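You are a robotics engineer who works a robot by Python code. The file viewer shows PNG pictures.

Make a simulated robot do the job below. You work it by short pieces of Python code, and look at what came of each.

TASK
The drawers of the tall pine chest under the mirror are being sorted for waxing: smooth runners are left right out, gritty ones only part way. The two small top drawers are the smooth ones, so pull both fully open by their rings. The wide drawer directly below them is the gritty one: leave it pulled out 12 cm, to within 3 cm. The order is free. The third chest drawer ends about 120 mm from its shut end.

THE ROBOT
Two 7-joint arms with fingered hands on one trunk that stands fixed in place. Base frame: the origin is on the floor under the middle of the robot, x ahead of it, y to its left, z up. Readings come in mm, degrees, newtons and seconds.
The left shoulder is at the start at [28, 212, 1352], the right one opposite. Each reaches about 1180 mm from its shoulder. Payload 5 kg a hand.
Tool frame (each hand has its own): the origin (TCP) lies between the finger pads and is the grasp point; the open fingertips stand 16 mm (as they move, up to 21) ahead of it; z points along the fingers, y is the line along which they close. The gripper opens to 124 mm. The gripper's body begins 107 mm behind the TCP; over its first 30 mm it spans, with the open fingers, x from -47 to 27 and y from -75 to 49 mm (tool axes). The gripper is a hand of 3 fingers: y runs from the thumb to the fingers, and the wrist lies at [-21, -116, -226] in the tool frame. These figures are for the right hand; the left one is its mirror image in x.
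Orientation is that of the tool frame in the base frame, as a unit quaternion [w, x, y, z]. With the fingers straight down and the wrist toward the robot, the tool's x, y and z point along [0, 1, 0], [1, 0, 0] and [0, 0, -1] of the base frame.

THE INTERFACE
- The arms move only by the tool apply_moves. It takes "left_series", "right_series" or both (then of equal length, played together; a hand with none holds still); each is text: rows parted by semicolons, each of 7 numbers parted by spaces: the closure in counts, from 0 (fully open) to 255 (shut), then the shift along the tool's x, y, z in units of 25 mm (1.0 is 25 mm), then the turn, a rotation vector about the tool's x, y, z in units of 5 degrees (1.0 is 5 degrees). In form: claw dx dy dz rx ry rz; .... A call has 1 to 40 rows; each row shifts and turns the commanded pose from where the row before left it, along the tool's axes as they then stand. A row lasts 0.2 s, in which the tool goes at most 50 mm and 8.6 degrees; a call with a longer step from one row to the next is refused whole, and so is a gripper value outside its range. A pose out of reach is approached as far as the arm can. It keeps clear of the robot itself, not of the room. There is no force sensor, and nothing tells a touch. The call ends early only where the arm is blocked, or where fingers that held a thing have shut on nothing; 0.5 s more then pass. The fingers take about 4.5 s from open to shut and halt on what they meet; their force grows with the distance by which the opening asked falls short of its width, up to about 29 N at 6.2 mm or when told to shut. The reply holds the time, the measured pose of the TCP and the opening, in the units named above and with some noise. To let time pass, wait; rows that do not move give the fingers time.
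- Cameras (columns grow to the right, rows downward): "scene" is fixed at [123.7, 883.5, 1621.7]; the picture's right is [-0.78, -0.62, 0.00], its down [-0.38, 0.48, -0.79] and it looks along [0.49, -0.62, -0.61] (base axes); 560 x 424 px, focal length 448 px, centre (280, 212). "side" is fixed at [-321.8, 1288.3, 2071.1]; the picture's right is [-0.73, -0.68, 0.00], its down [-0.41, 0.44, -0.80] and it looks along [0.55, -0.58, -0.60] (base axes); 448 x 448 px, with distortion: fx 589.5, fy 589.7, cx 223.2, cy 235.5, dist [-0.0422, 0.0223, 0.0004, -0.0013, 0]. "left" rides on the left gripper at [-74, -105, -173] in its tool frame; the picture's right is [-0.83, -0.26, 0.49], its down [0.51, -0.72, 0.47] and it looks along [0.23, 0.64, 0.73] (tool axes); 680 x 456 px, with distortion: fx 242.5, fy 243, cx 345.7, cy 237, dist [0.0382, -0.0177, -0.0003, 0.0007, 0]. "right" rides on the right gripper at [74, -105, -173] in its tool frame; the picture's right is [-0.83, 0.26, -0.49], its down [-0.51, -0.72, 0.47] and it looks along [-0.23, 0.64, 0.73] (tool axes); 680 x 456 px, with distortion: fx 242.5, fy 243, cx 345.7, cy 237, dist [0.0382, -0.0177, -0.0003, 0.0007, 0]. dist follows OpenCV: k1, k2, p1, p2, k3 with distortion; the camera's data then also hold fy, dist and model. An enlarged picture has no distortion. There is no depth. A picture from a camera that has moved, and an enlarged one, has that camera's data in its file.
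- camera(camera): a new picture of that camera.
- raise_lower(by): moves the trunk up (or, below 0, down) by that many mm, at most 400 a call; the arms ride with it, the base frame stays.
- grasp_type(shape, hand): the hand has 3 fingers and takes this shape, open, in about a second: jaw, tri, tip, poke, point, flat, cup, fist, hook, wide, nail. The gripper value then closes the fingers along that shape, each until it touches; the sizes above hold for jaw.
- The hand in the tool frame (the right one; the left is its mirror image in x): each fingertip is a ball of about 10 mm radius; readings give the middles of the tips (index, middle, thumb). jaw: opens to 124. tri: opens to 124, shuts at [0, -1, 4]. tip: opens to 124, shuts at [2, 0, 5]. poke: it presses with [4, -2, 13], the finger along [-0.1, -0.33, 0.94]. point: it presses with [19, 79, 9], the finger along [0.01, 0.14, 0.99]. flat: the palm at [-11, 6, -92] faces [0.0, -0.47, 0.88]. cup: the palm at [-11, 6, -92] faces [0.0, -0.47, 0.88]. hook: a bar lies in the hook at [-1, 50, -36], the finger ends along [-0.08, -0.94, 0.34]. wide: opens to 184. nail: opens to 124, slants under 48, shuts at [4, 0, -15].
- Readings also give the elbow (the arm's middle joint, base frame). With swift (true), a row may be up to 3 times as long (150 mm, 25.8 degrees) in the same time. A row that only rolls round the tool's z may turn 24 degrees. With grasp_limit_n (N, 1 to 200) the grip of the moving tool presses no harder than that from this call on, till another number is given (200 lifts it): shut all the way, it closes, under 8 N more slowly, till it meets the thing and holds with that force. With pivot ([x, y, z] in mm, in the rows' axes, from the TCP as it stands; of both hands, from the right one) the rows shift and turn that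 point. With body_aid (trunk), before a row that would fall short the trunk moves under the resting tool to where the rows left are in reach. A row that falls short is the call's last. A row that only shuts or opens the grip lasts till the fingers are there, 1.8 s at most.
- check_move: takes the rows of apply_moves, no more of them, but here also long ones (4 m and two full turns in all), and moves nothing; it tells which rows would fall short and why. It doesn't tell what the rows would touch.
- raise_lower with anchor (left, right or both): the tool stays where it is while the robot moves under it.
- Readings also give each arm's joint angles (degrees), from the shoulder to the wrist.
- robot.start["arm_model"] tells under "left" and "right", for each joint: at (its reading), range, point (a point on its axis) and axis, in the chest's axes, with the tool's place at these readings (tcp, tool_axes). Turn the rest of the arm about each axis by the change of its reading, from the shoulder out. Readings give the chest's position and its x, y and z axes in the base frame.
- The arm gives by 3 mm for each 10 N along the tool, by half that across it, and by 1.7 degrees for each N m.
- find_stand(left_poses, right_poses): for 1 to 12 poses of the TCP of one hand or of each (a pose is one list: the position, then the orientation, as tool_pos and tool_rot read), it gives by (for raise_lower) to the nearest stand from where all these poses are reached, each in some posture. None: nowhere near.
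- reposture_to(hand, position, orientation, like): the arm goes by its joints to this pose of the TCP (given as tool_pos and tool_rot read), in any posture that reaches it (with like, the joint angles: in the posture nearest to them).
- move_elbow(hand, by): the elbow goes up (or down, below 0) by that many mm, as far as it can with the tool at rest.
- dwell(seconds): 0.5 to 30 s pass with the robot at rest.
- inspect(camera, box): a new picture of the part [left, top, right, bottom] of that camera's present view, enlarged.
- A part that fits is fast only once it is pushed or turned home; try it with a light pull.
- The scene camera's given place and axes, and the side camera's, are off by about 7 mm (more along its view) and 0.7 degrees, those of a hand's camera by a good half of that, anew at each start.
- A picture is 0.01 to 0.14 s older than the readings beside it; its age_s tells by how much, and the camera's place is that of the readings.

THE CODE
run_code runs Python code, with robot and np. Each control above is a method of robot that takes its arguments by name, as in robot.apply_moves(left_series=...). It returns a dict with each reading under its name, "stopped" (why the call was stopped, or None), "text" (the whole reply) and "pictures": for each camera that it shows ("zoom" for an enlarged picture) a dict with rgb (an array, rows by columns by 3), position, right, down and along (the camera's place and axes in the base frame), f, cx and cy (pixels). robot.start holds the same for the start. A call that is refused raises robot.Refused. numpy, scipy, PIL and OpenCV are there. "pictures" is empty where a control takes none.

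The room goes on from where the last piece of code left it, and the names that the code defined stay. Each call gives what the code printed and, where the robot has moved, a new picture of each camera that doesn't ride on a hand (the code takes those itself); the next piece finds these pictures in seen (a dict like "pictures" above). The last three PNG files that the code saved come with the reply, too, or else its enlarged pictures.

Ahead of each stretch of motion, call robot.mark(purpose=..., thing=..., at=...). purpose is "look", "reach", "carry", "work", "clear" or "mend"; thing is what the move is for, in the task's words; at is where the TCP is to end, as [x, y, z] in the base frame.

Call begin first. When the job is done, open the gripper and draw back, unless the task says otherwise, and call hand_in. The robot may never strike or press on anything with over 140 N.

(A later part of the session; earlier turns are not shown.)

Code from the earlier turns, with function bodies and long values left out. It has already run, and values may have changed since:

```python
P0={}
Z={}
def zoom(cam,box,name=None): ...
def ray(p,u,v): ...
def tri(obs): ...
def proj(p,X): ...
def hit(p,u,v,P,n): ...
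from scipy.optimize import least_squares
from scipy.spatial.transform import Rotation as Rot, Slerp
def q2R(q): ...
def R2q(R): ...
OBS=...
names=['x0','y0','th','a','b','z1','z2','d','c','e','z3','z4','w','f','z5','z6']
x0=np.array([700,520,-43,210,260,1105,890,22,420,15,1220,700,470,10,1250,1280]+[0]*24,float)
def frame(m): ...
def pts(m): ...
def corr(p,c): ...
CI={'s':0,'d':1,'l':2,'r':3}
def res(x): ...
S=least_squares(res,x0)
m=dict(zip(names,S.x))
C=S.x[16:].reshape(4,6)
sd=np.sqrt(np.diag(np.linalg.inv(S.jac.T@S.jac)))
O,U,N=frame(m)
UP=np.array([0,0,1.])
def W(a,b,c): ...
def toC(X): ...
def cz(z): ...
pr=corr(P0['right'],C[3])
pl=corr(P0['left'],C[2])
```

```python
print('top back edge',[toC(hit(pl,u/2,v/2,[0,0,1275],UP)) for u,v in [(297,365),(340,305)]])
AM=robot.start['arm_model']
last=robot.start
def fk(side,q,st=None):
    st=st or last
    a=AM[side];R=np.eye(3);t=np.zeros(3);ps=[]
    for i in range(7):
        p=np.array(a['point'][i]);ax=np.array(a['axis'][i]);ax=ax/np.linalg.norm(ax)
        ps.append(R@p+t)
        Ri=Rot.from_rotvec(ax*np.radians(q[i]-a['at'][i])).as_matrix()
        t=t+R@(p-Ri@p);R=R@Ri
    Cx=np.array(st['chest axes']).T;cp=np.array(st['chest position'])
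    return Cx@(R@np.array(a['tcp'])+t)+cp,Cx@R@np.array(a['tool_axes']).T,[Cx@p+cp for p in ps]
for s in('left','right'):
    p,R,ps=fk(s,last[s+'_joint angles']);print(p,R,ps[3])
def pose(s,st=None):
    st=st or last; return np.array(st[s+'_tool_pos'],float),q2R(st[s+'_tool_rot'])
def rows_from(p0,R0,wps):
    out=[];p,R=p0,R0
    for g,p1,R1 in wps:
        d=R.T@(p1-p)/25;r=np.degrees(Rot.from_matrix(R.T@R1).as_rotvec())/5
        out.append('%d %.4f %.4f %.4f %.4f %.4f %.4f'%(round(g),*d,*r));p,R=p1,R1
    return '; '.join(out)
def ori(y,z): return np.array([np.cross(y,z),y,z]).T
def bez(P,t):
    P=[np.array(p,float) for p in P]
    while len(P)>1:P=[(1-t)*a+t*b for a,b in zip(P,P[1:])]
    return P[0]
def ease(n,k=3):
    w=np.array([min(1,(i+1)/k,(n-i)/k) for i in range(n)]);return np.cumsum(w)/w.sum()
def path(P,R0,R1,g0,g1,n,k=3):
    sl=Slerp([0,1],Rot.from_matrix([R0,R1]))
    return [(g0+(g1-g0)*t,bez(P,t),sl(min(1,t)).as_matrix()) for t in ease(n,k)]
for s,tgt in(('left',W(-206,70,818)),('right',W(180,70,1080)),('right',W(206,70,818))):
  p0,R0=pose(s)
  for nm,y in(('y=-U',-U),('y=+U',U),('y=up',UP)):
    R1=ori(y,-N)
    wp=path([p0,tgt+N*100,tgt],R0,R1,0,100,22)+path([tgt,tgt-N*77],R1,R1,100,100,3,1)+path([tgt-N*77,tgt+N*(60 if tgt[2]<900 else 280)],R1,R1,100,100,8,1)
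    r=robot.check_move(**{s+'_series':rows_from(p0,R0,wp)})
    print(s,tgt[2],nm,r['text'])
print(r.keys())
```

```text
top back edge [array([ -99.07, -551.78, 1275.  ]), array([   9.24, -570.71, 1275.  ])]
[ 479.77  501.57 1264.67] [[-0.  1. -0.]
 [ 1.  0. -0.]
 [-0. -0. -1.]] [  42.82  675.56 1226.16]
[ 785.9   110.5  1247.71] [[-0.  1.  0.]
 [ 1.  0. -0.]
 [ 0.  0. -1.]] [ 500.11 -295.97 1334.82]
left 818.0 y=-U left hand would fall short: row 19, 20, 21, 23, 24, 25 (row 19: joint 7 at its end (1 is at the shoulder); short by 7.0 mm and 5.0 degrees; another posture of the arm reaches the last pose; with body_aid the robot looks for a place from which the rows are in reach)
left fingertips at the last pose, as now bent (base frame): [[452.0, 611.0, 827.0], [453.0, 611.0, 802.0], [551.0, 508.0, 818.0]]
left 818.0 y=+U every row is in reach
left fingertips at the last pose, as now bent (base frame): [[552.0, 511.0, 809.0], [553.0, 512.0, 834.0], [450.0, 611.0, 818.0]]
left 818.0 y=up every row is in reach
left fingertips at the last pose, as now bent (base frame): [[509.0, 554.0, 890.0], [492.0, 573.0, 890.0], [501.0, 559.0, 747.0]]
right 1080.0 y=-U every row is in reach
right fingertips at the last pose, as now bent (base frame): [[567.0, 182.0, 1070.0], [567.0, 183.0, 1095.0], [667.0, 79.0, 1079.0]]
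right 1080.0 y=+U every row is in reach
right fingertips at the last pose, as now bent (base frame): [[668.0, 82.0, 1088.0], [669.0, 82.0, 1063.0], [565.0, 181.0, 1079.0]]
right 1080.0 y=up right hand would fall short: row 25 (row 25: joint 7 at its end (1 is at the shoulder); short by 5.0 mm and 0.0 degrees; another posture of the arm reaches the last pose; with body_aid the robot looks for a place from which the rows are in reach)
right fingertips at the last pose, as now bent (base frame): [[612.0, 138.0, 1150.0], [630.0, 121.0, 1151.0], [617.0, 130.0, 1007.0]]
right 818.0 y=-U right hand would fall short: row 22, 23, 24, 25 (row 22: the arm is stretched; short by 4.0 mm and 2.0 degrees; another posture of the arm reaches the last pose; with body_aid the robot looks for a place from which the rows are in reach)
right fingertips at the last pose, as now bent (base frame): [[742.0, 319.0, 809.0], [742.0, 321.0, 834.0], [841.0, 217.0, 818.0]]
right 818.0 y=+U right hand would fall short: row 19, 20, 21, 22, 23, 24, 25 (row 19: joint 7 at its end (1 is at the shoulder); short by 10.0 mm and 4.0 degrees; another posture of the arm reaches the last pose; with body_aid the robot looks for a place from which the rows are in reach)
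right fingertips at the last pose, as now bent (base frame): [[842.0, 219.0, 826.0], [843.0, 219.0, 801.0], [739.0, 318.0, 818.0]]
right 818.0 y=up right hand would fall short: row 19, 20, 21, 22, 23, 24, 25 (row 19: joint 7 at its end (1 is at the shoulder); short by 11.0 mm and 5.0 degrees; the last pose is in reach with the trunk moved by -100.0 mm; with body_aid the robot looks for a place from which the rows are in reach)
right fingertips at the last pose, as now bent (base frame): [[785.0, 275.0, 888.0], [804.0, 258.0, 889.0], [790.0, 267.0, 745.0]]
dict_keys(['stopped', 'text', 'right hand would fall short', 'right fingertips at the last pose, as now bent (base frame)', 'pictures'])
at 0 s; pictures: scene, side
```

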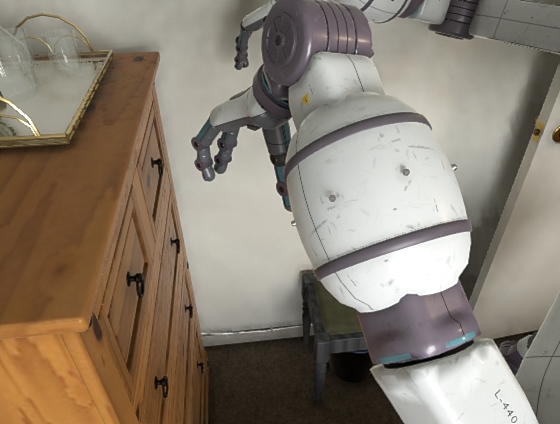

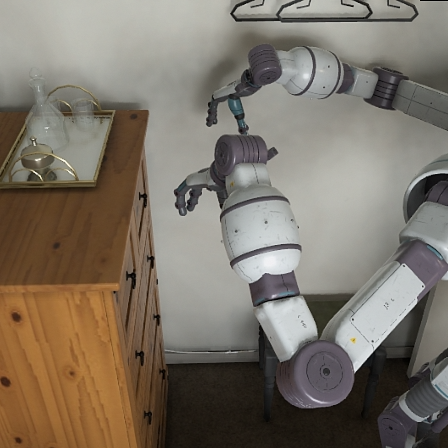

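```python
def ik(side,p,R,q0,elb=None,w=0.002,st=None):
    def f(q):
        P,Rr,ps=fk(side,q,st)
        r=list(P-p)+list(np.degrees(Rot.from_matrix(R.T@Rr).as_rotvec())*5)+list(w*(q-q0))
        if elb is not None:r+=list(0.01*(ps[3]-elb))
        return r
    s=least_squares(f,np.array(q0,float));return s.x,np.linalg.norm(s.fun[:6])
def sim(side,wp,q0=None,every=4,st=None):
    q=np.array(q0 if q0 is not None else last[side+'_joint angles'],float)
    for i,(g,p,R) in enumerate(wp):
        q,e=ik(side,p,R,q,w=0.02,st=st);ps=fk(side,q,st)[2]
        if i%every==every-1 or i==len(wp)-1:print(i+1,np.round(q),'err',round(e,1),'tcp',np.round(toC(p)),'elb',np.round(toC(ps[3])),'wr',np.round(toC(ps[5])))
    return q
for s,tgt,ys in(('left',W(-206,70,818),(('y=-U',-U),('y=+U',U),('y=up',UP))),('right',W(180,70,1080),(('y=-U',-U),('y=+U',U)))):
  p0,R0=pose(s)
  for nm,y in ys:
    R1=ori(y,-N)
    wp=path([p0,tgt+N*100,tgt],R0,R1,0,100,21)+path([tgt,tgt-N*77],R1,R1,100,100,3,1)+path([tgt-N*77,tgt+N*(60 if tgt[2]<900 else 280)],R1,R1,100,100,8,1)
    print(s,nm);sim(s,wp)
```

```text
left y=-U
4 [ -4.  46.  42. 137.  50. -81.  28.] err 0.0 tcp [-187.  177. 1135.] elb [-595.  501. 1039.] wr [-315.  300. 1318.]
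8 [ -7.  12.  37. 134.  22. -50.  30.] err 0.0 tcp [-196.  162.  996.] elb [-477.  718.  908.] wr [-319.  355. 1107.]
12 [  1. -13.  41. 119.  12. -17.  32.] err 0.0 tcp [-201.  139.  897.] elb [-284.  820.  886.] wr [-271.  381.  937.]
16 [ 19. -26.  55. 102.  14.   9.  34.] err 0.0 tcp [-205.  108.  838.] elb [-122.  792.  912.] wr [-186.  362.  828.]
20 [ 36. -27.  68.  88.  23.  29.  36.] err 0.0 tcp [-206.   73.  818.] elb [-31. 713. 950.] wr [-98. 303. 796.]
24 [ 42. -19.  70.  77.  24.  31.  34.] err 0.0 tcp [-206.   -7.  818.] elb [-38. 630. 953.] wr [-90. 219. 797.]
28 [ 38. -26.  69.  85.  24.  30.  35.] err 0.0 tcp [-206.   61.  818.] elb [-26. 696. 954.] wr [-90. 287. 797.]
32 [ 33. -33.  68.  93.  24.  30.  38.] err 0.0 tcp [-206.  130.  818.] elb [-21. 761. 961.] wr [-90. 356. 797.]
left y=+U
4 [ -5.  59.  37. 135.  54. -84.  11.] err 0.0 tcp [-187.  177. 1135.] elb [-624.  440. 1128.] wr [-272.  287. 1349.]
8 [-17.  48.  26. 135.  24. -62.  -3.] err 0.0 tcp [-196.  162.  996.] elb [-642.  539. 1067.] wr [-272.  323. 1178.]
12 [-19.  38.  17. 125.  -1. -38. -12.] err 0.0 tcp [-201.  139.  897.] elb [-628.  614. 1020.] wr [-281.  340. 1032.]
16 [-16.  27.  16. 112. -22. -14. -20.] err 0.0 tcp [-205.  108.  838.] elb [-579.  671.  967.] wr [-298.  332.  916.]
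20 [ -9.  19.  21.  99. -33.  10. -32.] err 0.0 tcp [-206.   73.  818.] elb [-511.  691.  924.] wr [-320.  300.  844.]
24 [ -1.  24.  21.  89. -32.  13. -31.] err 0.0 tcp [-206.   -7.  818.] elb [-493.  618.  924.] wr [-322.  219.  839.]
28 [ -8.  19.  22.  97. -33.  12. -33.] err 0.0 tcp [-206.   61.  818.] elb [-505.  682.  921.] wr [-322.  287.  839.]
32 [-14.  13.  22. 104. -34.  12. -35.] err 0.0 tcp [-206.  130.  818.] elb [-509.  748.  925.] wr [-322.  356.  839.]
left y=up
4 [ -5.  51.  40. 137.  49. -81.  19.] err 0.0 tcp [-187.  177. 1135.] elb [-612.  480. 1074.] wr [-295.  303. 1328.]
8 [-14.  25.  31. 135.  17. -49.  11.] err 0.0 tcp [-196.  162.  996.] elb [-567.  668.  959.] wr [-304.  353. 1125.]
12 [-10.   4.  30. 120.   0. -11.   6.] err 0.0 tcp [-201.  139.  897.] elb [-445.  785.  903.] wr [-294.  371.  946.]
16 [ 0. -6. 36. 99. -3. 24. -1.] err 0.0 tcp [-205.  108.  838.] elb [-328.  784.  879.] wr [-267.  352.  802.]
20 [12. -6. 41. 78.  0. 53. -5.] err 0.0 tcp [-206.   73.  818.] elb [-267.  712.  873.] wr [-231.  302.  709.]
24 [20.  1. 42. 65.  1. 56. -5.] err 0.0 tcp [-206.   -7.  818.] elb [-261.  623.  880.] wr [-227.  219.  702.]
28 [14. -4. 42. 75.  1. 55. -5.] err 0.0 tcp [-206.   61.  818.] elb [-262.  694.  873.] wr [-227.  287.  702.]
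32 [  8. -10.  41.  82.   0.  56.  -5.] err 0.0 tcp [-206.  130.  818.] elb [-263.  761.  876.] wr [-227.  356.  702.]
right y=-U
4 [ 97.  15. -78.  96.  36. -82.  59.] err 0.0 tcp [ 275.  219. 1200.] elb [ 403.  740. 1311.] wr [ 184.  363. 1389.]
8 [ 95.  16. -89. 101.  13. -65.  54.] err 0.0 tcp [ 234.  185. 1147.] elb [ 405.  749. 1280.] wr [ 148.  388. 1276.]
12 [ 91.  17. -96.  98. -13. -43.  50.] err 0.0 tcp [ 204.  149. 1110.] elb [ 403.  758. 1248.] wr [ 165.  391. 1180.]
16 [ 79.  16. -86.  87. -51. -12.  51.] err 0.0 tcp [ 186.  111. 1087.] elb [ 380.  772. 1162.] wr [ 221.  361. 1118.]
20 [ 66.   6. -59.  69. -54.  31.  14.] err 0.0 tcp [ 180.   74. 1080.] elb [ 298.  744. 1075.] wr [ 290.  302. 1101.]
24 [ 71.  -6. -54.  46. -51.  41.   2.] err 0.0 tcp [ 180.   -7. 1080.] elb [ 239.  658. 1118.] wr [ 296.  219. 1101.]
28 [ 62.  18. -61.  87. -56.  28.  18.] err 0.0 tcp [ 180.  172. 1080.] elb [ 347.  835. 1060.] wr [ 296.  397. 1101.]
32 [ 54.  38. -61. 112. -56.  22.  21.] err 0.0 tcp [ 180.  350. 1080.] elb [ 389. 1007. 1063.] wr [ 296.  576. 1101.]
right y=+U
4 [ 92.  15. -69.  94.  41. -87.  80.] err 0.0 tcp [ 275.  219. 1200.] elb [ 399.  743. 1273.] wr [ 218.  361. 1403.]
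8 [ 81.  14. -69.  99.  23. -78. 100.] err 0.0 tcp [ 234.  185. 1147.] elb [ 379.  753. 1188.] wr [ 178.  377. 1306.]
12 [ 71.  11. -69.  98.   1. -70. 120.] err 0.0 tcp [ 204.  149. 1110.] elb [ 335.  757. 1107.] wr [ 138.  374. 1211.]
16 [ 62.   4. -67.  90. -23. -62. 142.] err 0.0 tcp [ 186.  111. 1087.] elb [ 269.  748. 1044.] wr [  99.  347. 1126.]
20 [ 58.  -3. -66.  77. -44. -58. 167.] err 0.0 tcp [ 180.   74. 1080.] elb [ 204.  720. 1021.] wr [  67.  301. 1063.]
24 [ 63. -13. -65.  57. -49. -52. 177.] err 0.0 tcp [ 180.   -7. 1080.] elb [ 160.  651. 1068.] wr [  64.  219. 1059.]
28 [ 51.   6. -67.  94. -45. -64. 165.] err 0.0 tcp [ 180.  172. 1080.] elb [234. 799. 984.] wr [  64.  397. 1059.]
32 [ 42.  23. -68. 120. -47. -70. 162.] err 0.0 tcp [ 180.  350. 1080.] elb [275. 952. 958.] wr [  64.  576. 1059.]
at 0 s; pictures: none, as the robot has not moved
```

```python
def oriA(a): # y direction at angle a from +U toward up
    a=np.radians(a);return ori(np.cos(a)*U+np.sin(a)*UP,-N)
p0,R0=pose('left')
for a in(0,15,25,90,150,155,160,170):
    R1=oriA(a);t=W(-206,70,818)
    wp=path([p0,t+N*100,t],R0,R1,0,100,18,1)
    for P,n in(([t,W(-206,-7,818)],2),([W(-206,-7,818),W(-206,170,818)],3),([W(-206,170,818),W(-190,200,1080),W(-180,70,1080)],5),([W(-180,70,1080),W(-180,-7,1080)],1),([W(-180,-7,1080),W(-180,493,1080)],10)):
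        wp+=path(P,R1,R1,100,100,n,1)
    print('L',a,robot.check_move(left_series=rows_from(p0,R0,wp))['text'].split('\n')[0])
p0,R0=pose('right')
for a in(0,10,20,25,160,180):
    R1=oriA(a);t=W(180,70,1080)
    wp=path([p0,t+N*100,t],R0,R1,0,100,18,1)
    for P,n in(([t,W(180,-7,1080)],2),([W(180,-7,1080),W(180,493,1080)],10)):
        wp+=path(P,R1,R1,100,100,n,1)
    print('R',a,robot.check_move(right_series=rows_from(p0,R0,wp))['text'].split('\n')[0])
zoom('scene',[175,75,335,225],'s_hand')
zoom('left',[255,160,405,260],'l_fing')
zoom('left',[60,0,360,220],'l_top')
```

```text
L 0 left hand would fall short: row 34, 35, 36, 37, 38, 39 (row 34: joint 4 at its end (1 is at the shoulder); short by 11.0 mm and 0.0 degrees; no clear posture reaches the last pose from here; it does with the tool turned by [21.0, -21.0, 0.0] degrees about the base axes; with body_aid the robot looks for a place from which the rows are in reach)
L 15 left hand would fall short: row 35, 36, 37, 38, 39 (row 35: joint 4 at its end (1 is at the shoulder); short by 28.0 mm and 0.0 degrees; no clear posture reaches the last pose from here; it does with the tool turned by [11.0, -11.0, 26.0] degrees about the base axes; with body_aid the robot looks for a place from which the rows are in reach)
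L 25 left hand would fall short: row 36, 37, 38, 39 (row 36: joint 4 at its end (1 is at the shoulder); short by 50.0 mm and 0.0 degrees; no clear posture reaches the last pose from here; it does with the tool turned by [10.0, -10.0, 6.0] degrees about the base axes; with body_aid the robot looks for a place from which the rows are in reach)
L 90 every row is in reach
L 150 left hand would fall short: row 18, 19, 20, 21, 22 (row 18: joint 7 at its end (1 is at the shoulder); short by 4.0 mm and 3.0 degrees; another posture of the arm reaches the last pose; with body_aid the robot looks for a place from which the rows are in reach)
L 155 left hand would fall short: row 18, 19, 20, 21, 22, 23 (row 18: joint 7 at its end (1 is at the shoulder); short by 9.0 mm and 6.0 degrees; another posture of the arm reaches the last pose; with body_aid the robot looks for a place from which the rows are in reach)
L 160 left hand would fall short: row 18, 19, 20, 21, 22, 23 (row 18: joint 7 at its end (1 is at the shoulder); short by 12.0 mm and 8.0 degrees; another posture of the arm reaches the last pose; with body_aid the robot looks for a place from which the rows are in reach)
L 170 left hand would fall short: row 17, 18, 19, 20, 21, 22, 23, 24 (row 17: joint 7 at its end (1 is at the shoulder); short by 10.0 mm and 7.0 degrees; another posture of the arm reaches the last pose; with body_aid the robot looks for a place from which the rows are in reach)
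R 0 every row is in reach
R 10 every row is in reach
R 20 right hand would fall short: row 20 (row 20: joint 7 at its end (1 is at the shoulder); short by 4.0 mm and 0.0 degrees; another posture of the arm reaches the last pose; with body_aid the robot looks for a place from which the rows are in reach)
R 25 right hand would fall short: row 20 (row 20: joint 7 at its end (1 is at the shoulder); short by 12.0 mm and 0.0 degrees; another posture of the arm reaches the last pose; with body_aid the robot looks for a place from which the rows are in reach)
R 160 every row is in reach
R 180 every row is in reach
s_hand (424, 560, 3) {'position': array([ 123.7,  883.5, 1621.7]), 'right': array([-0.78, -0.62,  0.  ]), 'down': array([-0.38,  0.48, -0.79]), 'along': array([ 0.49, -0.62, -0.61]), 'f': 1267.4, 'cx': 350.7, 'cy': 387.3, 'age_s': 0.077}
l_fing (455, 680, 3) {'position': array([ 372.8,  427.6, 1438.5]), 'right': array([-0.26, -0.83, -0.49]), 'down': array([-0.72,  0.51, -0.47]), 'along': array([ 0.64,  0.23, -0.73]), 'f': 1103.7, 'cx': 410.7, 'cy': 349.6, 'age_s': 0.086}
l_top (455, 680, 3) {'position': array([ 372.8,  427.6, 1438.5]), 'right': array([-0.26, -0.83, -0.49]), 'down': array([-0.72,  0.51, -0.47]), 'along': array([ 0.64,  0.23, -0.73]), 'f': 496.6, 'cx': 621.5, 'cy': 489.4, 'age_s': 0.086}
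at 0 s; pictures: scene, side, 048_zoom.png, 049_zoom.png, 050_zoom.png
```

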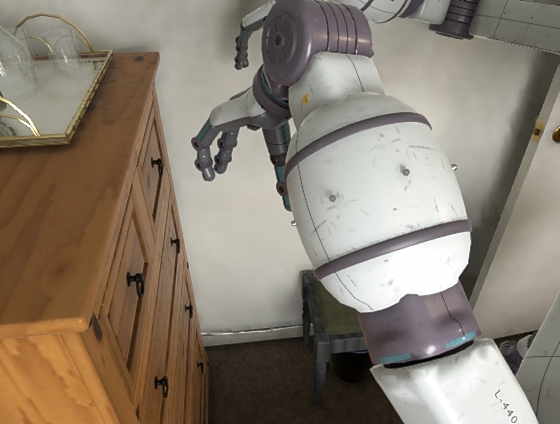

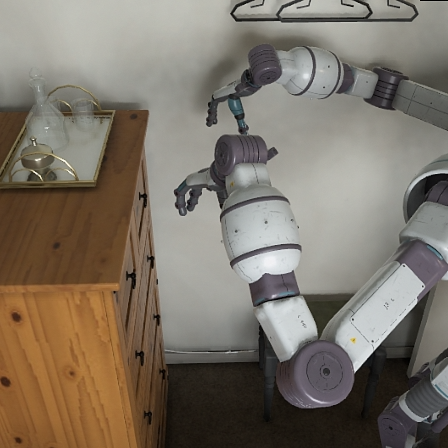

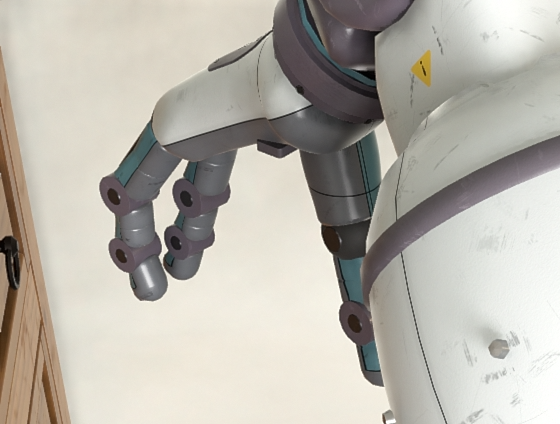

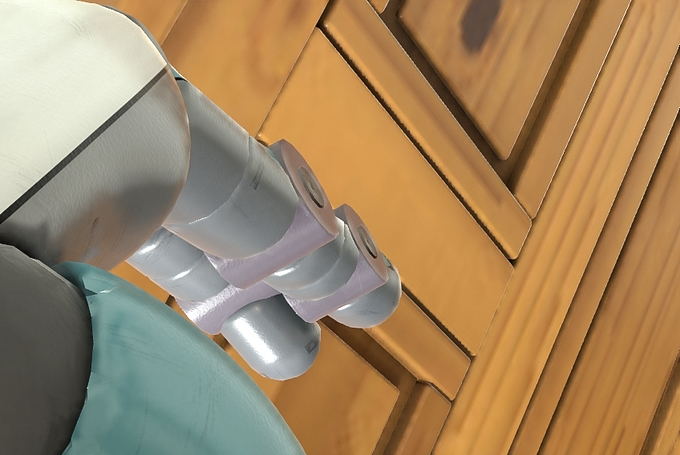

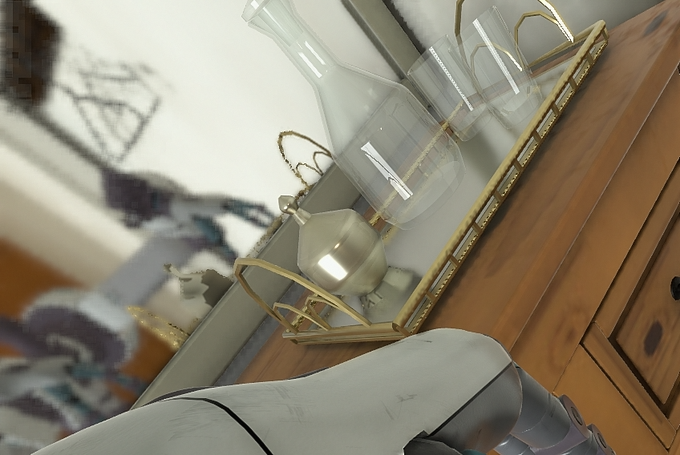

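```python
def family(side,p,R,q0,j=1,vals=range(-20,81,10)):
    q=np.array(q0,float)
    for v in vals:
        def f(q):
            P,Rr,ps=fk(side,q);return list(P-p)+list(np.degrees(Rot.from_matrix(R.T@Rr).as_rotvec())*5)+[q[j]-v]
        s=least_squares(f,q);q=s.x
        print(np.round(q),round(s.cost,1),'elb',np.round(toC(fk(side,q)[2][3])))
for a in(180,160):
    print('wide',a);family('left',W(-206,-7,818),oriA(a),[42,-19,70,77,-156,-31,214])
print('top');family('left',W(-180,-7,1080),oriA(180),[42,-19,70,77,-100,-31,180])
print('top out');family('left',W(-180,350,1080),oriA(180),[42,-19,70,120,-100,-31,180])
print('R top');family('right',W(180,-7,1080),oriA(0),[63,-13,-65,57,-49,-52,177],vals=range(-20,10,5))
print('R top out');family('right',W(180,350,1080),oriA(0),[42,0,-68,120,-47,-70,162],vals=range(-20,50,10))
p0,R0=pose('left')
t=W(-206,70,818)
for a in(160,180):
  for am,tm in((90,W(-206,140,900)),(60,W(-206,140,900)),(120,W(-206,140,1050)),(180,W(-206,140,1080)),(90,W(-120,200,1000))):
    R1=oriA(a);Rm=oriA(am)
    wp=path([p0,tm],R0,Rm,0,100,14,1)+path([tm,t],Rm,R1,0,100,10,1)
    for P,n in(([t,W(-206,-7,818)],2),([W(-206,-7,818),W(-206,170,818)],3),([W(-206,170,818),W(-190,200,1080),W(-180,70,1080)],4),([W(-180,70,1080),W(-180,-7,1080)],1),([W(-180,-7,1080),W(-180,493,1080)],5)):
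        wp+=path(P,R1,R1,100,100,n,1)
    print('L',a,am,robot.check_move(left_series=rows_from(p0,R0,wp))['text'].split('\n')[0])
```

```text
wide 180
[  44.  -20.   73.   77. -161.  -31.  218.] 0.0 elb [-27. 625. 962.]
[  28.  -10.   43.   77. -116.  -44.  193.] 0.0 elb [-150.  646.  898.]
[ 21.  -0.  26.  77. -98. -57. 188.] 0.0 elb [-237.  628.  882.]
[ 18.  10.  12.  77. -84. -68. 188.] 0.0 elb [-309.  593.  886.]
[ 17.  20.  -1.  77. -72. -79. 190.] 0.0 elb [-366.  548.  904.]
[ 18.  30. -16.  77. -59. -89. 195.] 0.0 elb [-408.  494.  937.]
[ 24.  40. -34.  77. -44. -98. 202.] 0.0 elb [-431.  430.  984.]
[  41.   50.  -67.   77.  -21. -107.  216.] 0.0 elb [-421.  345. 1063.]
[  55.   52.  -90.   77.   -6. -109.  226.] 32.8 elb [-394.  305. 1109.]
[  55.   52.  -90.   77.   -6. -109.  226.] 161.3 elb [-396.  304. 1111.]
[  55.   53.  -90.   78.   -6. -109.  226.] 386.9 elb [-398.  304. 1112.]
wide 160
[  52.  -19.   90.   71. -202.  -43.  233.] 1.1 elb [ -4. 583. 990.]
[  30.  -10.   48.   71. -142.  -47.  197.] 0.0 elb [-143.  636.  901.]
[  22.   -0.   28.   71. -116.  -57.  186.] 0.0 elb [-235.  623.  883.]
[ 18.  10.  13.  71. -99. -68. 182.] 0.0 elb [-307.  591.  886.]
[ 17.  20.  -2.  71. -85. -79. 182.] 0.0 elb [-364.  547.  905.]
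[ 19.  30. -18.  71. -70. -90. 184.] 0.0 elb [-404.  492.  937.]
[  25.   40.  -39.   71.  -53. -101.  190.] 0.0 elb [-424.  426.  985.]
[  52.   49.  -90.   71.  -16. -114.  209.] 0.2 elb [-384.  316. 1088.]
[  52.   50.  -90.   71.  -16. -114.  209.] 54.9 elb [-386.  315. 1089.]
[  52.   50.  -90.   72.  -16. -114.  209.] 206.4 elb [-388.  315. 1091.]
[  52.   50.  -90.   72.  -17. -114.  209.] 455.0 elb [-390.  315. 1092.]
top
[ 39. -20.  46. 106. -96. -35. 148.] 0.0 elb [-38. 647. 950.]
[ 31. -10.  33. 106. -86. -49. 147.] 0.0 elb [-127.  630.  908.]
[ 26.  -0.  23. 106. -79. -61. 149.] 0.0 elb [-209.  602.  891.]
[ 22.  10.  14. 106. -72. -72. 152.] 0.0 elb [-283.  566.  893.]
[ 20.  20.   6. 106. -66. -82. 156.] 0.0 elb [-349.  525.  911.]
[ 20.  30.  -2. 106. -59. -92. 161.] 0.0 elb [-403.  479.  943.]
[  21.   40.  -11.  106.  -51. -101.  167.] 0.0 elb [-446.  432.  989.]
[  26.   50.  -23.  106.  -41. -109.  175.] 0.0 elb [-476.  383. 1048.]
[  37.   60.  -42.  106.  -28. -116.  187.] 0.0 elb [-488.  331. 1124.]
[  73.   67.  -90.  106.   -5. -121.  207.] 3.4 elb [-464.  271. 1243.]
[  73.   68.  -90.  106.   -5. -121.  207.] 78.2 elb [-466.  272. 1244.]
top out
[ -12.  -20.   -2.  138. -102.  -69.  157.] 0.0 elb [-289.  935.  930.]
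[-11. -10.  -7. 138. -98. -80. 155.] 0.0 elb [-346.  882.  908.]
[ -9.  -0. -11. 138. -95. -90. 154.] 0.0 elb [-397.  820.  897.]
[  -7.   10.  -17.  138.  -92. -101.  153.] 0.0 elb [-438.  748.  896.]
[  -3.   20.  -23.  138.  -89. -113.  153.] 0.0 elb [-470.  669.  907.]
[   2.   30.  -30.  138.  -85. -125.  154.] 0.0 elb [-488.  585.  930.]
[  11.   40.  -41.  138.  -80. -138.  156.] 0.0 elb [-490.  494.  969.]
[  29.   50.  -62.  138.  -68. -154.  165.] 0.0 elb [-465.  388. 1036.]
[  54.   54.  -90.  139.  -29. -167.  200.] 17.4 elb [-410.  304. 1118.]
[  54.   54.  -90.  139.  -29. -167.  200.] 124.3 elb [-412.  304. 1119.]
[  54.   55.  -90.  139.  -29. -167.  200.] 328.5 elb [-414.  304. 1121.]
R top
[ 53. -20. -45.  57. -65. -42. 167.] 0.0 elb [  86.  660. 1029.]
[ 60. -15. -59.  57. -54. -49. 174.] 0.0 elb [ 139.  655. 1052.]
[ 77. -10. -90.  57. -29. -62. 191.] 0.0 elb [ 216.  625. 1147.]
[ 77. -10. -90.  58. -29. -62. 191.] 13.1 elb [ 217.  626. 1147.]
[ 77. -10. -90.  58. -29. -62. 191.] 50.3 elb [ 218.  627. 1147.]
[ 77. -10. -90.  58. -29. -62. 191.] 111.6 elb [ 219.  628. 1147.]
R top out
[  1. -20. -24. 120. -30. -24.  94.] 0.0 elb [-164.  925.  910.]
[  6. -10. -30. 120. -43. -31. 115.] 0.0 elb [-85. 954. 883.]
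[ 13.   0. -37. 120. -49. -40. 131.] 0.0 elb [  7. 974. 873.]
[ 22.  10. -47. 120. -51. -51. 143.] 0.0 elb [113. 980. 885.]
[ 36.  20. -62. 120. -49. -65. 157.] 0.0 elb [237. 964. 933.]
[ 63.  26. -90. 120. -40. -85. 178.] 6.3 elb [ 374.  894. 1065.]
[ 63.  27. -90. 120. -40. -84. 178.] 90.0 elb [ 375.  896. 1065.]
L 160 90 left hand would fall short: row 23, 24, 25, 26, 27, 28, 29 (row 23: joint 7 at its end (1 is at the shoulder); short by 5.0 mm and 3.0 degrees; another posture of the arm reaches the last pose; with body_aid the robot looks for a place from which the rows are in reach)
L 160 60 every row is in reach
L 160 120 left hand would fall short: row 5, 6, 7, 8, 9, 10, 11, 12, 13, 14, 24, 25, 26, 27, 28, 29 (row 5: joint 4 at its end (1 is at the shoulder); short by 5.0 mm and 3.0 degrees; another posture of the arm reaches the last pose; with body_aid the robot looks for a place from which the rows are in reach)
L 160 180 left hand would fall short: row 6, 7, 8, 9, 10, 11, 12, 23, 24, 25, 26, 27, 28, 29 (row 6: joint 4 at its end (1 is at the shoulder); short by 13.0 mm and 11.0 degrees; another posture of the arm reaches the last pose; with body_aid the robot looks for a place from which the rows are in reach)
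L 160 90 left hand would fall short: row 5, 6, 7, 8, 9, 10, 11, 12, 13, 14, 15, 16, 17, 18, 19, 24, 25, 26, 27, 28, 29 (row 5: joint 4 at its end (1 is at the shoulder); short by 21.0 mm and 8.0 degrees; another posture of the arm reaches the last pose; with body_aid the robot looks for a place from which the rows are in reach)
L 180 90 left hand would fall short: row 22, 23, 24, 25, 26, 27, 28, 29, 30 (row 22: joint 7 at its end (1 is at the shoulder); short by 10.0 mm and 8.0 degrees; another posture of the arm reaches the last pose; with body_aid the robot looks for a place from which the rows are in reach)
L 180 60 every row is in reach
L 180 120 left hand would fall short: row 5, 6, 7, 8, 9, 10, 11, 12, 13, 14, 22, 23, 24, 25, 26, 27, 28, 29, 30 (row 5: joint 4 at its end (1 is at the shoulder); short by 5.0 mm and 3.0 degrees; another posture of the arm reaches the last pose; with body_aid the robot looks for a place from which the rows are in reach)
L 180 180 left hand would fall short: row 6, 7, 8, 9, 10, 11, 12, 21, 22, 23, 24, 25, 26, 27, 28, 29, 30, 31 (row 6: joint 4 at its end (1 is at the shoulder); short by 13.0 mm and 11.0 degrees; another posture of the arm reaches the last pose; with body_aid the robot looks for a place from which the rows are in reach)
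L 180 90 left hand would fall short: row 5, 6, 7, 8, 9, 10, 11, 12, 13, 14, 15, 16, 17, 18, 23, 24, 25, 26, 27, 28, 29, 30 (row 5: joint 4 at its end (1 is at the shoulder); short by 21.0 mm and 8.0 degrees; another posture of the arm reaches the last pose; with body_aid the robot looks for a place from which the rows are in reach)
at 0 s; pictures: scene, side
```

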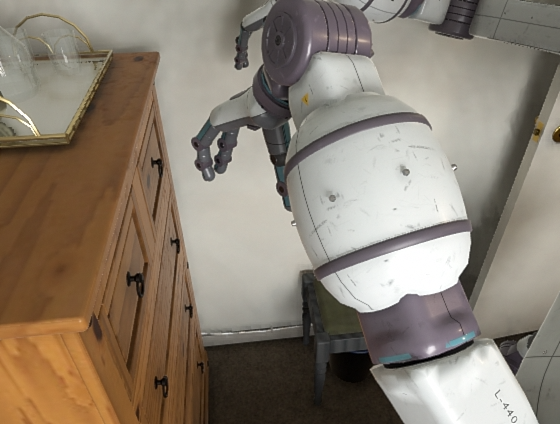

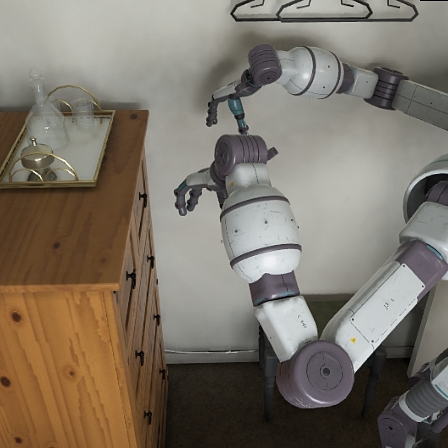

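```python
def hand_pts(side,p,R):
    L=np.array([[9,81,15],[-26,81,15],[0,-82,12],[31,91,-40],[-37,91,-40],[27,49,-107],[-47,49,-107],[27,-75,-107],[-47,-75,-107],[74,-105,-173],[-21,-116,-226]],float)
    if side=='left':L[:,0]*=-1
    return np.array([toC(p+R@l) for l in L])
p0,R0=pose('left');RL=oriA(180);t=W(-206,45,818)
q0=np.array(last['left_joint angles'])
q1,e=ik('left',t,RL,[10,20,0,85,108,79,10],elb=W(-400,580,910));print(q1,e)
for s in np.linspace(0,1,11):
    p,R,ps=fk('left',q0+(q1-q0)*s);print(round(s,1),np.round(toC(p)),'min n',round(hand_pts('left',p,R)[:,1].min()),'y',np.array([U,N,UP])@R[:,1],'z',np.array([U,N,UP])@R[:,2],np.round(toC(ps[5])))
def sl(Ra,Rb,t): return Ra@Rot.from_rotvec(t*Rot.from_matrix(Ra.T@Rb).as_rotvec()).as_matrix()
def rbez(Rs,t):
    while len(Rs)>1:Rs=[sl(a,b,t) for a,b in zip(Rs,Rs[1:])]
    return Rs[0]
def path2(P,Rs,g0,g1,n,k=3): return [(g0+(g1-g0)*t,bez(P,t),rbez(Rs,t)) for t in ease(n,k)]
def steps(p0,R0,wp):
    a=b=0
    for g,p,R in wp:
        a=max(a,np.linalg.norm(p-p0));b=max(b,np.degrees(Rot.from_matrix(R0.T@R).magnitude()));p0,R0=p,R
    return round(a,1),round(b,1)
tail=[]
for P,n in(([t,W(-206,-7,818)],1),([W(-206,-7,818),W(-206,170,818)],2),([W(-206,170,818),W(-190,200,1080),W(-180,70,1080)],4),([W(-180,70,1080),W(-180,-7,1080)],1),([W(-180,-7,1080),W(-180,493,1080)],5)):
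    tail+=path(P,RL,RL,100,100,n,1)
for am in(0,20,40,60,80):
    wp=path2([p0,W(-200,150,830),t],[R0,oriA(am),RL],0,100,27,1)
    print(am,steps(p0,R0,wp),min(hand_pts('left',p,R)[:,1].min() for g,p,R in wp),robot.check_move(left_series=rows_from(p0,R0,wp+tail))['text'].split('\n')[0])
```

```text
[ 11.59  20.73  -4.67  83.5  109.8   84.08   9.49] 0.001005632453007433
0.0 [-179.  183. 1265.] min n 92 y [ 0.71 -0.71 -0.  ] z [-0.  0. -1.] [-276.  250. 1490.]
0.1 [-117.  158. 1249.] min n 67 y [ 0.72 -0.67  0.19] z [ 0.31  0.06 -0.95] [-283.  206. 1436.]
0.2 [ -68.  129. 1245.] min n 36 y [ 0.62 -0.69  0.38] z [ 0.59  0.1  -0.8 ] [-285.  171. 1372.]
0.3 [ -40.   91. 1245.] min n -4 y [ 0.43 -0.74  0.52] z [ 0.81  0.08 -0.58] [-282.  145. 1302.]
0.4 [ -32.   46. 1238.] min n -48 y [ 0.18 -0.8   0.57] z [ 0.95 -0.02 -0.32] [-272.  129. 1227.]
0.5 [ -46.   -1. 1213.] min n -89 y [-0.11 -0.83  0.54] z [ 0.98 -0.18 -0.07] [-257.  125. 1149.]
0.6 [ -74.  -41. 1165.] min n -124 y [-0.4  -0.81  0.43] z [ 0.91 -0.39  0.11] [-235.  132. 1070.]
0.7 [-111.  -63. 1094.] min n -139 y [-0.65 -0.7   0.28] z [ 0.76 -0.62  0.21] [-207.  150.  994.]
0.8 [-150.  -59. 1005.] min n -120 y [-0.85 -0.52  0.13] z [ 0.53 -0.82  0.21] [-172.  180.  922.]
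0.9 [-183.  -23.  909.] min n -63 y [-0.96 -0.27  0.03] z [ 0.27 -0.95  0.13] [-133.  221.  855.]
1.0 [-206.   45.  818.] min n 30 y [-1. -0.  0.] z [-0. -1. -0.] [-90. 271. 797.]
0 (np.float64(31.8), np.float64(13.0)) 29.99999999999989 every row is in reach
20 (np.float64(31.8), np.float64(11.6)) 29.99999999999989 left hand would fall short: row 25, 26, 27, 28, 29, 30, 31 (row 25: joint 7 at its end (1 is at the shoulder); short by 6.0 mm and 8.0 degrees; another posture of the arm reaches the last pose; with body_aid the robot looks for a place from which the rows are in reach)
40 (np.float64(31.8), np.float64(10.2)) 29.99999999999989 left hand would fall short: row 25, 26, 27, 28, 29, 30, 31 (row 25: joint 7 at its end (1 is at the shoulder); short by 9.0 mm and 10.0 degrees; another posture of the arm reaches the last pose; with body_aid the robot looks for a place from which the rows are in reach)
60 (np.float64(31.8), np.float64(8.7)) 29.99999999999989 left hand would fall short: row 24, 25, 26, 27, 28, 29, 30, 31 (row 24: joint 7 at its end (1 is at the shoulder); short by 4.0 mm and 3.0 degrees; another posture of the arm reaches the last pose; with body_aid the robot looks for a place from which the rows are in reach)
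80 (np.float64(31.8), np.float64(7.3)) 29.99999999999989 left hand would fall short: row 24, 25, 26, 27, 28, 29, 30, 31 (row 24: joint 7 at its end (1 is at the shoulder); short by 9.0 mm and 7.0 degrees; another posture of the arm reaches the last pose; with body_aid the robot looks for a place from which the rows are in reach)
at 0 s; pictures: scene, side
```

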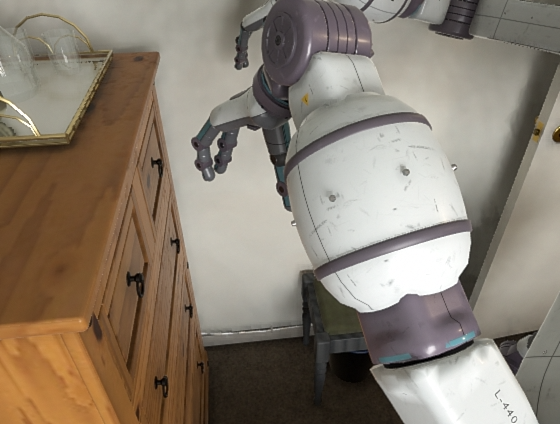

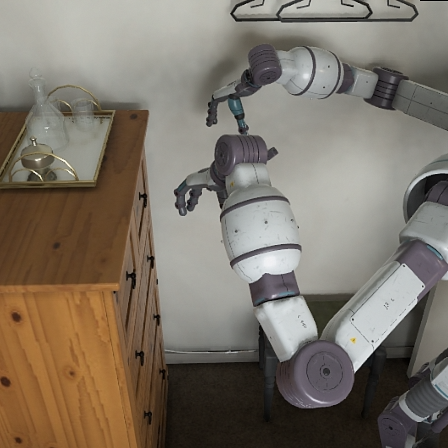

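```python
q1,e=ik('left',t,RL,[14,10,10,85,98,72,8],elb=W(-340,620,890));print(q1)
SS=np.linspace(0,1,21)
def qcurve(x,s): return bez([q0,x[:7],x[7:14],x[14:],q1],s)
def cost(x):
    r=[];prev=None
    for s in SS:
        q=qcurve(x,s);p,R,ps=fk('left',q)
        need=min(85,28+250*(1-s))
        r+=[max(0,need-hand_pts('left',p,R)[:,1].min())*1.0,max(0,q[3]-134)*3]
        if prev: r+=list((p-prev[0])/6)+list(np.degrees(Rot.from_matrix(prev[1].T@R).as_rotvec()))+list((q-prev[2])*np.array([1,1,1,.5,2,.5,2]))
        prev=(p,R,q)
    return r
xs=least_squares(cost,np.concatenate([q0+(q1-q0)*k for k in(.25,.5,.75)]),max_nfev=25).x
fine=[fk('left',qcurve(xs,s)) for s in np.linspace(0,1,201)]
for i in range(0,201,20):
    p,R,ps=fine[i];print(np.round(qcurve(xs,i/200)),np.round(toC(p)),round(hand_pts('left',p,R)[:,1].min()),np.round(toC(ps[3])))
def resample(fine,n,k,g0,g1):
    d=[0]
    for a,b in zip(fine,fine[1:]): d.append(d[-1]+max(np.linalg.norm(a[0]-b[0])/48,np.degrees(Rot.from_matrix(a[1].T@b[1]).magnitude())/8.4))
    d=np.array(d);out=[]
    for e in ease(n,k):
        x=np.interp(e*d[-1],d,np.arange(len(d)));i=min(int(x),len(d)-2);f=x-i
        out.append((g0+(g1-g0)*e,fine[i][0]*(1-f)+fine[i+1][0]*f,sl(fine[i][1],fine[i+1][1],f)))
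    return out,d[-1]
wp,L=resample(fine,24,2,0,105);print(L,steps(p0,R0,wp))
print(robot.check_move(left_series=rows_from(p0,R0,wp+tail))['text'])
```

```text
[11.81 10.88  7.13 83.5  99.14 73.8   6.79]
[  7.  72.  39. 127.  77. -93.  25.] [-179.  183. 1265.] 92 [-611.  369. 1226.]
[ -0.  62.  42. 127.  77. -79.  23.] [-151.  181. 1209.] 89 [-616.  415. 1148.]
[ -8.  52.  41. 126.  78. -63.  20.] [-130.  182. 1150.] 86 [-623.  481. 1086.]
[-14.  43.  38. 125.  79. -44.  18.] [-120.  183. 1095.] 84 [-627.  554. 1042.]
[-18.  35.  33. 123.  81. -25.  15.] [-124.  182. 1046.] 86 [-623.  624. 1013.]
[-21.  28.  27. 121.  83.  -6.  13.] [-139.  178. 1002.] 91 [-609.  682.  990.]
[-20.  22.  20. 117.  85.  12.  11.] [-159.  170.  960.] 88 [-582.  720.  968.]
[-17.  18.  14. 112.  88.  30.   9.] [-177.  159.  918.] 86 [-542.  736.  942.]
[-10.  15.   9. 105.  91.  46.   8.] [-188.  137.  877.] 79 [-490.  725.  914.]
[-1. 12.  7. 96. 95. 61.  7.] [-194.  100.  843.] 61 [-423.  687.  890.]
[12. 11.  7. 84. 99. 74.  7.] [-206.   45.  818.] 30 [-344.  623.  882.]
20.110836254191526 (np.float64(29.8), np.float64(7.3))
left hand would fall short: row 16, 17, 18, 19, 20, 21, 22, 23, 24, 25, 26, 27, 28, 29, 30, 31, 32, 33, 34, 35, 36, 37 (row 16: the arm would meet the robot's body; short by 11.0 mm and 4.0 degrees; another posture of the arm reaches the last pose; with body_aid the robot looks for a place from which the rows are in reach)
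left fingertips at the last pose, as now bent (base frame): [[214.0, 335.0, 1089.0], [214.0, 336.0, 1064.0], [314.0, 233.0, 1080.0]]
at 0 s; pictures: scene, side
```

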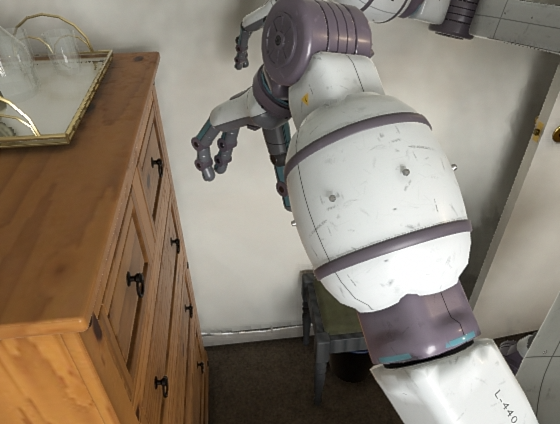

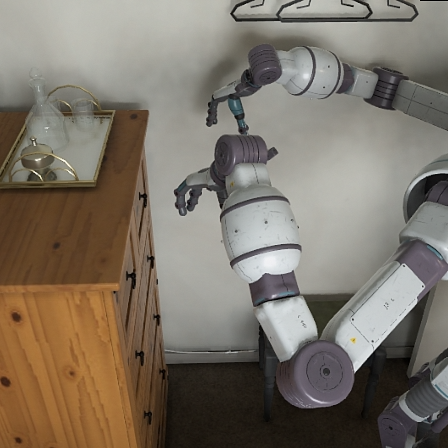

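```python
sim('left',wp,every=2)
print('via a=60')
tm=W(-206,140,900)
wpb=path([p0,tm],R0,oriA(60),0,100,14,1)+path([tm,t],oriA(60),RL,0,100,10,1)
sim('left',wpb+tail,every=2)
```

```text
2 [  6.  63.  39. 127.  76. -87.  23.] err 0.0 tcp [-159.  182. 1227.] elb [-600.  396. 1152.] wr [-297.  236. 1433.]
4 [  4.  50.  40. 126.  74. -78.  19.] err 0.0 tcp [-137.  181. 1172.] elb [-576.  453. 1058.] wr [-321.  227. 1341.]
6 [  1.  36.  40. 125.  74. -68.  15.] err 0.0 tcp [-123.  182. 1119.] elb [-541.  530.  980.] wr [-340.  235. 1242.]
8 [ -1.  23.  41. 124.  74. -59.  10.] err 0.0 tcp [-120.  183. 1073.] elb [-496.  614.  926.] wr [-351.  259. 1148.]
10 [ -2.  11.  42. 122.  76. -49.   4.] err 0.0 tcp [-127.  181. 1033.] elb [-443.  693.  896.] wr [-354.  293. 1065.]
12 [ -2.   0.  44. 120.  79. -40.  -2.] err 0.0 tcp [-141.  177.  998.] elb [-382.  757.  883.] wr [-344.  330.  994.]
14 [  0.  -9.  45. 117.  85. -31. -10.] err 0.0 tcp [-157.  171.  963.] elb [-316.  803.  882.] wr [-322.  363.  935.]
16 [  5. -19.  50. 114.  94. -24. -23.] err 0.0 tcp [-173.  162.  928.] elb [-233.  825.  891.] wr [-287.  386.  886.]
18 [ 17. -28.  60. 108. 106. -22. -41.] err 0.0 tcp [-185.  147.  892.] elb [-125.  813.  916.] wr [-240.  391.  847.]
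20 [ 34. -33.  77. 101. 118. -24. -62.] err 0.0 tcp [-191.  120.  859.] elb [-21. 758. 960.] wr [-183.  371.  817.]
22 [ 53. -31.  96.  92. 131. -29. -84.] err 0.0 tcp [-198.   80.  832.] elb [  48.  666. 1017.] wr [-126.  322.  800.]
24 [ 64. -25. 108.  84. 138. -34. -98.] err 0.0 tcp [-206.   45.  818.] elb [  69.  588. 1061.] wr [-90. 271. 797.]
via a=60
2 [  1.  61.  42. 135.  59. -88.  20.] err 0.0 tcp [-183.  178. 1213.] elb [-613.  415. 1143.] wr [-284.  295. 1415.]
4 [ -6.  50.  40. 141.  40. -77.  15.] err 0.0 tcp [-187.  171. 1161.] elb [-615.  487. 1070.] wr [-289.  333. 1329.]
6 [-12.  38.  35. 143.  20. -61.  10.] err 0.0 tcp [-191.  165. 1109.] elb [-604.  582. 1008.] wr [-292.  363. 1233.]
8 [-15.  24.  30. 139.   2. -39.   5.] err 0.0 tcp [-195.  159. 1057.] elb [-564.  684.  956.] wr [-292.  382. 1131.]
10 [-13.   9.  28. 130. -10. -14.   0.] err 0.0 tcp [-198.  153. 1004.] elb [-489.  770.  918.] wr [-291.  389. 1025.]
12 [ -8.  -2.  32. 117. -15.  13.  -7.] err 0.0 tcp [-202.  146.  952.] elb [-399.  812.  895.] wr [-287.  383.  917.]
14 [ -2.  -7.  37. 101. -14.  38. -15.] err 0.0 tcp [-206.  140.  900.] elb [-339.  799.  883.] wr [-282.  366.  810.]
16 [  6. -10.  40.  93.  -3.  46.  -8.] err 0.0 tcp [-206.  121.  884.] elb [-276.  775.  877.] wr [-239.  347.  771.]
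18 [ 13. -13.  43.  87.   9.  50.   1.] err 0.0 tcp [-206.  102.  867.] elb [-221.  750.  879.] wr [-191.  328.  750.]
20 [ 19. -15.  46.  83.  20.  49.  10.] err 0.0 tcp [-206.   83.  851.] elb [-172.  729.  888.] wr [-144.  309.  750.]
22 [ 25. -18.  50.  82.  32.  44.  17.] err 0.0 tcp [-206.   64.  834.] elb [-126.  711.  902.] wr [-109.  290.  768.]
24 [ 31. -21.  56.  84.  45.  35.  22.] err 0.0 tcp [-206.   45.  818.] elb [-81. 695. 922.] wr [-90. 271. 797.]
26 [ 28. -24.  56.  88.  45.  35.  22.] err 0.0 tcp [-206.   81.  818.] elb [-78. 731. 924.] wr [-90. 307. 797.]
28 [ 27. -40.  57. 112.  45.  26.  13.] err 0.0 tcp [-198.  175.  933.] elb [-12. 832. 984.] wr [-83. 401. 911.]
30 [ 48. -44.  68. 120.  48.  14.  -6.] err 0.0 tcp [-185.  125. 1064.] elb [  79.  768. 1056.] wr [ -70.  351. 1042.]
32 [ 59. -31.  72. 106.  48.  14. -10.] err 0.0 tcp [-180.   -7. 1080.] elb [  81.  637. 1061.] wr [ -64.  219. 1059.]
34 [ 42. -52.  64. 128.  45.  15.  -3.] err 0.0 tcp [-180.  193. 1080.] elb [  77.  838. 1077.] wr [ -64.  419. 1059.]
36 [ -4. -72.  30. 140.  22.  27.  30.] err 0.0 tcp [-180.  393. 1080.] elb [  11. 1037. 1183.] wr [ -64.  619. 1059.]
37 [-49. -65. -12. 142.  28.  42.  29.] err 0.0 tcp [-180.  493. 1080.] elb [ -96. 1126. 1229.] wr [ -64.  719. 1059.]
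at 0 s; pictures: none, as the robot has not moved
```

```python
for a1,a2 in((10,170),(15,165),(20,160)):
    Ra,Rb=oriA(a1),oriA(a2);t=W(-206,35,818)
    wp=path([p0,W(-203,150,850),t],R0,Ra,0,100,15,2)
    wp2=path([t,W(-206,-7,818)],Ra,Ra,100,100,1,1)+path([W(-206,-7,818),W(-206,150,818)],Ra,Ra,100,100,2,1)+path([W(-206,150,818),W(-190,220,1060),W(-180,35,1080)],Ra,Rb,100,100,14,1)+path([W(-180,35,1080),W(-180,-7,1080)],Rb,Rb,100,100,1,1)+path([W(-180,-7,1080),W(-180,473,1080)],Rb,Rb,100,100,8,1)
    print(a1,a2,steps(p0,R0,wp),[round(hand_pts('left',p,R)[:,1].min()) for g,p,R in wp],robot.check_move(left_series=rows_from(p0,R0,wp+wp2))['text'].split('\n')[0])
    if a1==15: sim('left',wp+wp2,every=3)
```

```text
Traceback (most recent call last):
  File "code16", line 6, in <module>
    print(a1,a2,steps(p0,R0,wp),[round(hand_pts('left',p,R)[:,1].min()) for g,p,R in wp],robot.check_move(left_series=rows_from(p0,R0,wp+wp2))['text'].split('\n')[0])
                                                                                         ~~~~~~~~~~~~~~~~^^^^^^^^^^^^^^^^^^^^^^^^^^^^^^^^^^^^^
Refused: the rows must be a list of 1 to 40 entries
at 0 s; pictures: none, as the robot has not moved
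```

```python
for a1,a2 in((10,170),(15,165),(20,160)):
    Ra,Rb=oriA(a1),oriA(a2);t=W(-206,35,818)
    wp=path([p0,W(-203,150,850),t],R0,Ra,0,100,15,2)
    wp2=path([t,W(-206,-7,818)],Ra,Ra,100,100,1,1)+path([W(-206,-7,818),W(-206,150,818)],Ra,Ra,100,100,2,1)+path([W(-206,150,818),W(-190,220,1060),W(-180,35,1080)],Ra,Rb,100,100,13,1)+path([W(-180,35,1080),W(-180,-7,1080)],Rb,Rb,100,100,1,1)+path([W(-180,-7,1080),W(-180,473,1080)],Rb,Rb,100,100,8,1)
    print(a1,a2,steps(p0,R0,wp),[round(hand_pts('left',p,R)[:,1].min()) for g,p,R in wp],robot.check_move(left_series=rows_from(p0,R0,wp+wp2))['text'].split('\n')[0])
    if a1==15: sim('left',wp+wp2,every=3)
```

```text
10 170 (np.float64(55.8), np.float64(6.8)) [94, 95, 95, 90, 85, 79, 74, 68, 62, 56, 49, 41, 33, 25, 20] every row is in reach
15 165 (np.float64(55.8), np.float64(6.7)) [94, 95, 95, 90, 84, 79, 73, 67, 61, 55, 48, 41, 33, 25, 20] every row is in reach
3 [ -6.  57.  37. 135.  51. -81.  11.] err 0.0 tcp [-187.  169. 1129.] elb [-624.  450. 1116.] wr [-275.  289. 1336.]
6 [-16.  44.  27. 133.  21. -57.  -1.] err 0.0 tcp [-195.  145.  998.] elb [-633.  557. 1047.] wr [-279.  318. 1164.]
9 [-16.  32.  19. 122.  -3. -30. -10.] err 0.0 tcp [-201.  113.  902.] elb [-600.  640.  988.] wr [-290.  324. 1012.]
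12 [-10.  20.  21. 105. -19.  -1. -21.] err 0.0 tcp [-204.   73.  842.] elb [-523.  686.  930.] wr [-306.  302.  887.]
15 [ -2.  15.  26.  90. -24.  23. -33.] err 0.0 tcp [-206.   35.  818.] elb [-457.  672.  902.] wr [-323.  261.  809.]
18 [-12.   6.  26. 102. -26.  24. -36.] err 0.0 tcp [-206.  150.  818.] elb [-464.  783.  910.] wr [-323.  376.  809.]
21 [ -9.  -3.  31. 109. -10.  32. -25.] err 0.0 tcp [-199.  169.  918.] elb [-398.  821.  897.] wr [-290.  394.  844.]
24 [ -0. -12.  34. 112.   5.  33. -16.] err 0.0 tcp [-193.  160.  994.] elb [-295.  823.  886.] wr [-225.  386.  881.]
27 [ 14. -21.  40. 113.  20.  29.  -9.] err 0.0 tcp [-187.  125. 1047.] elb [-162.  792.  898.] wr [-150.  350.  935.]
30 [ 36. -29.  53. 111.  36.  22.  -9.] err 0.0 tcp [-182.   62. 1076.] elb [-16. 723. 960.] wr [ -88.  287. 1005.]
33 [ 43. -32.  59. 111.  42.  19. -10.] err 0.0 tcp [-180.   53. 1080.] elb [ 29. 708. 997.] wr [ -74.  279. 1029.]
36 [ 23. -49.  47. 129.  37.  23.  -1.] err 0.0 tcp [-180.  233. 1080.] elb [   6.  894. 1027.] wr [ -74.  459. 1029.]
39 [-18. -63.  17. 138.  22.  37.  20.] err 0.0 tcp [-180.  413. 1080.] elb [ -56. 1067. 1142.] wr [ -74.  639. 1029.]
40 [-38. -64.   0. 139.  20.  44.  25.] err 0.0 tcp [-180.  473. 1080.] elb [ -90. 1110. 1191.] wr [ -74.  699. 1029.]
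20 160 (np.float64(55.8), np.float64(6.6)) [94, 94, 94, 89, 83, 78, 72, 67, 60, 54, 48, 40, 33, 24, 20] every row is in reach
at 0 s; pictures: scene, side
```

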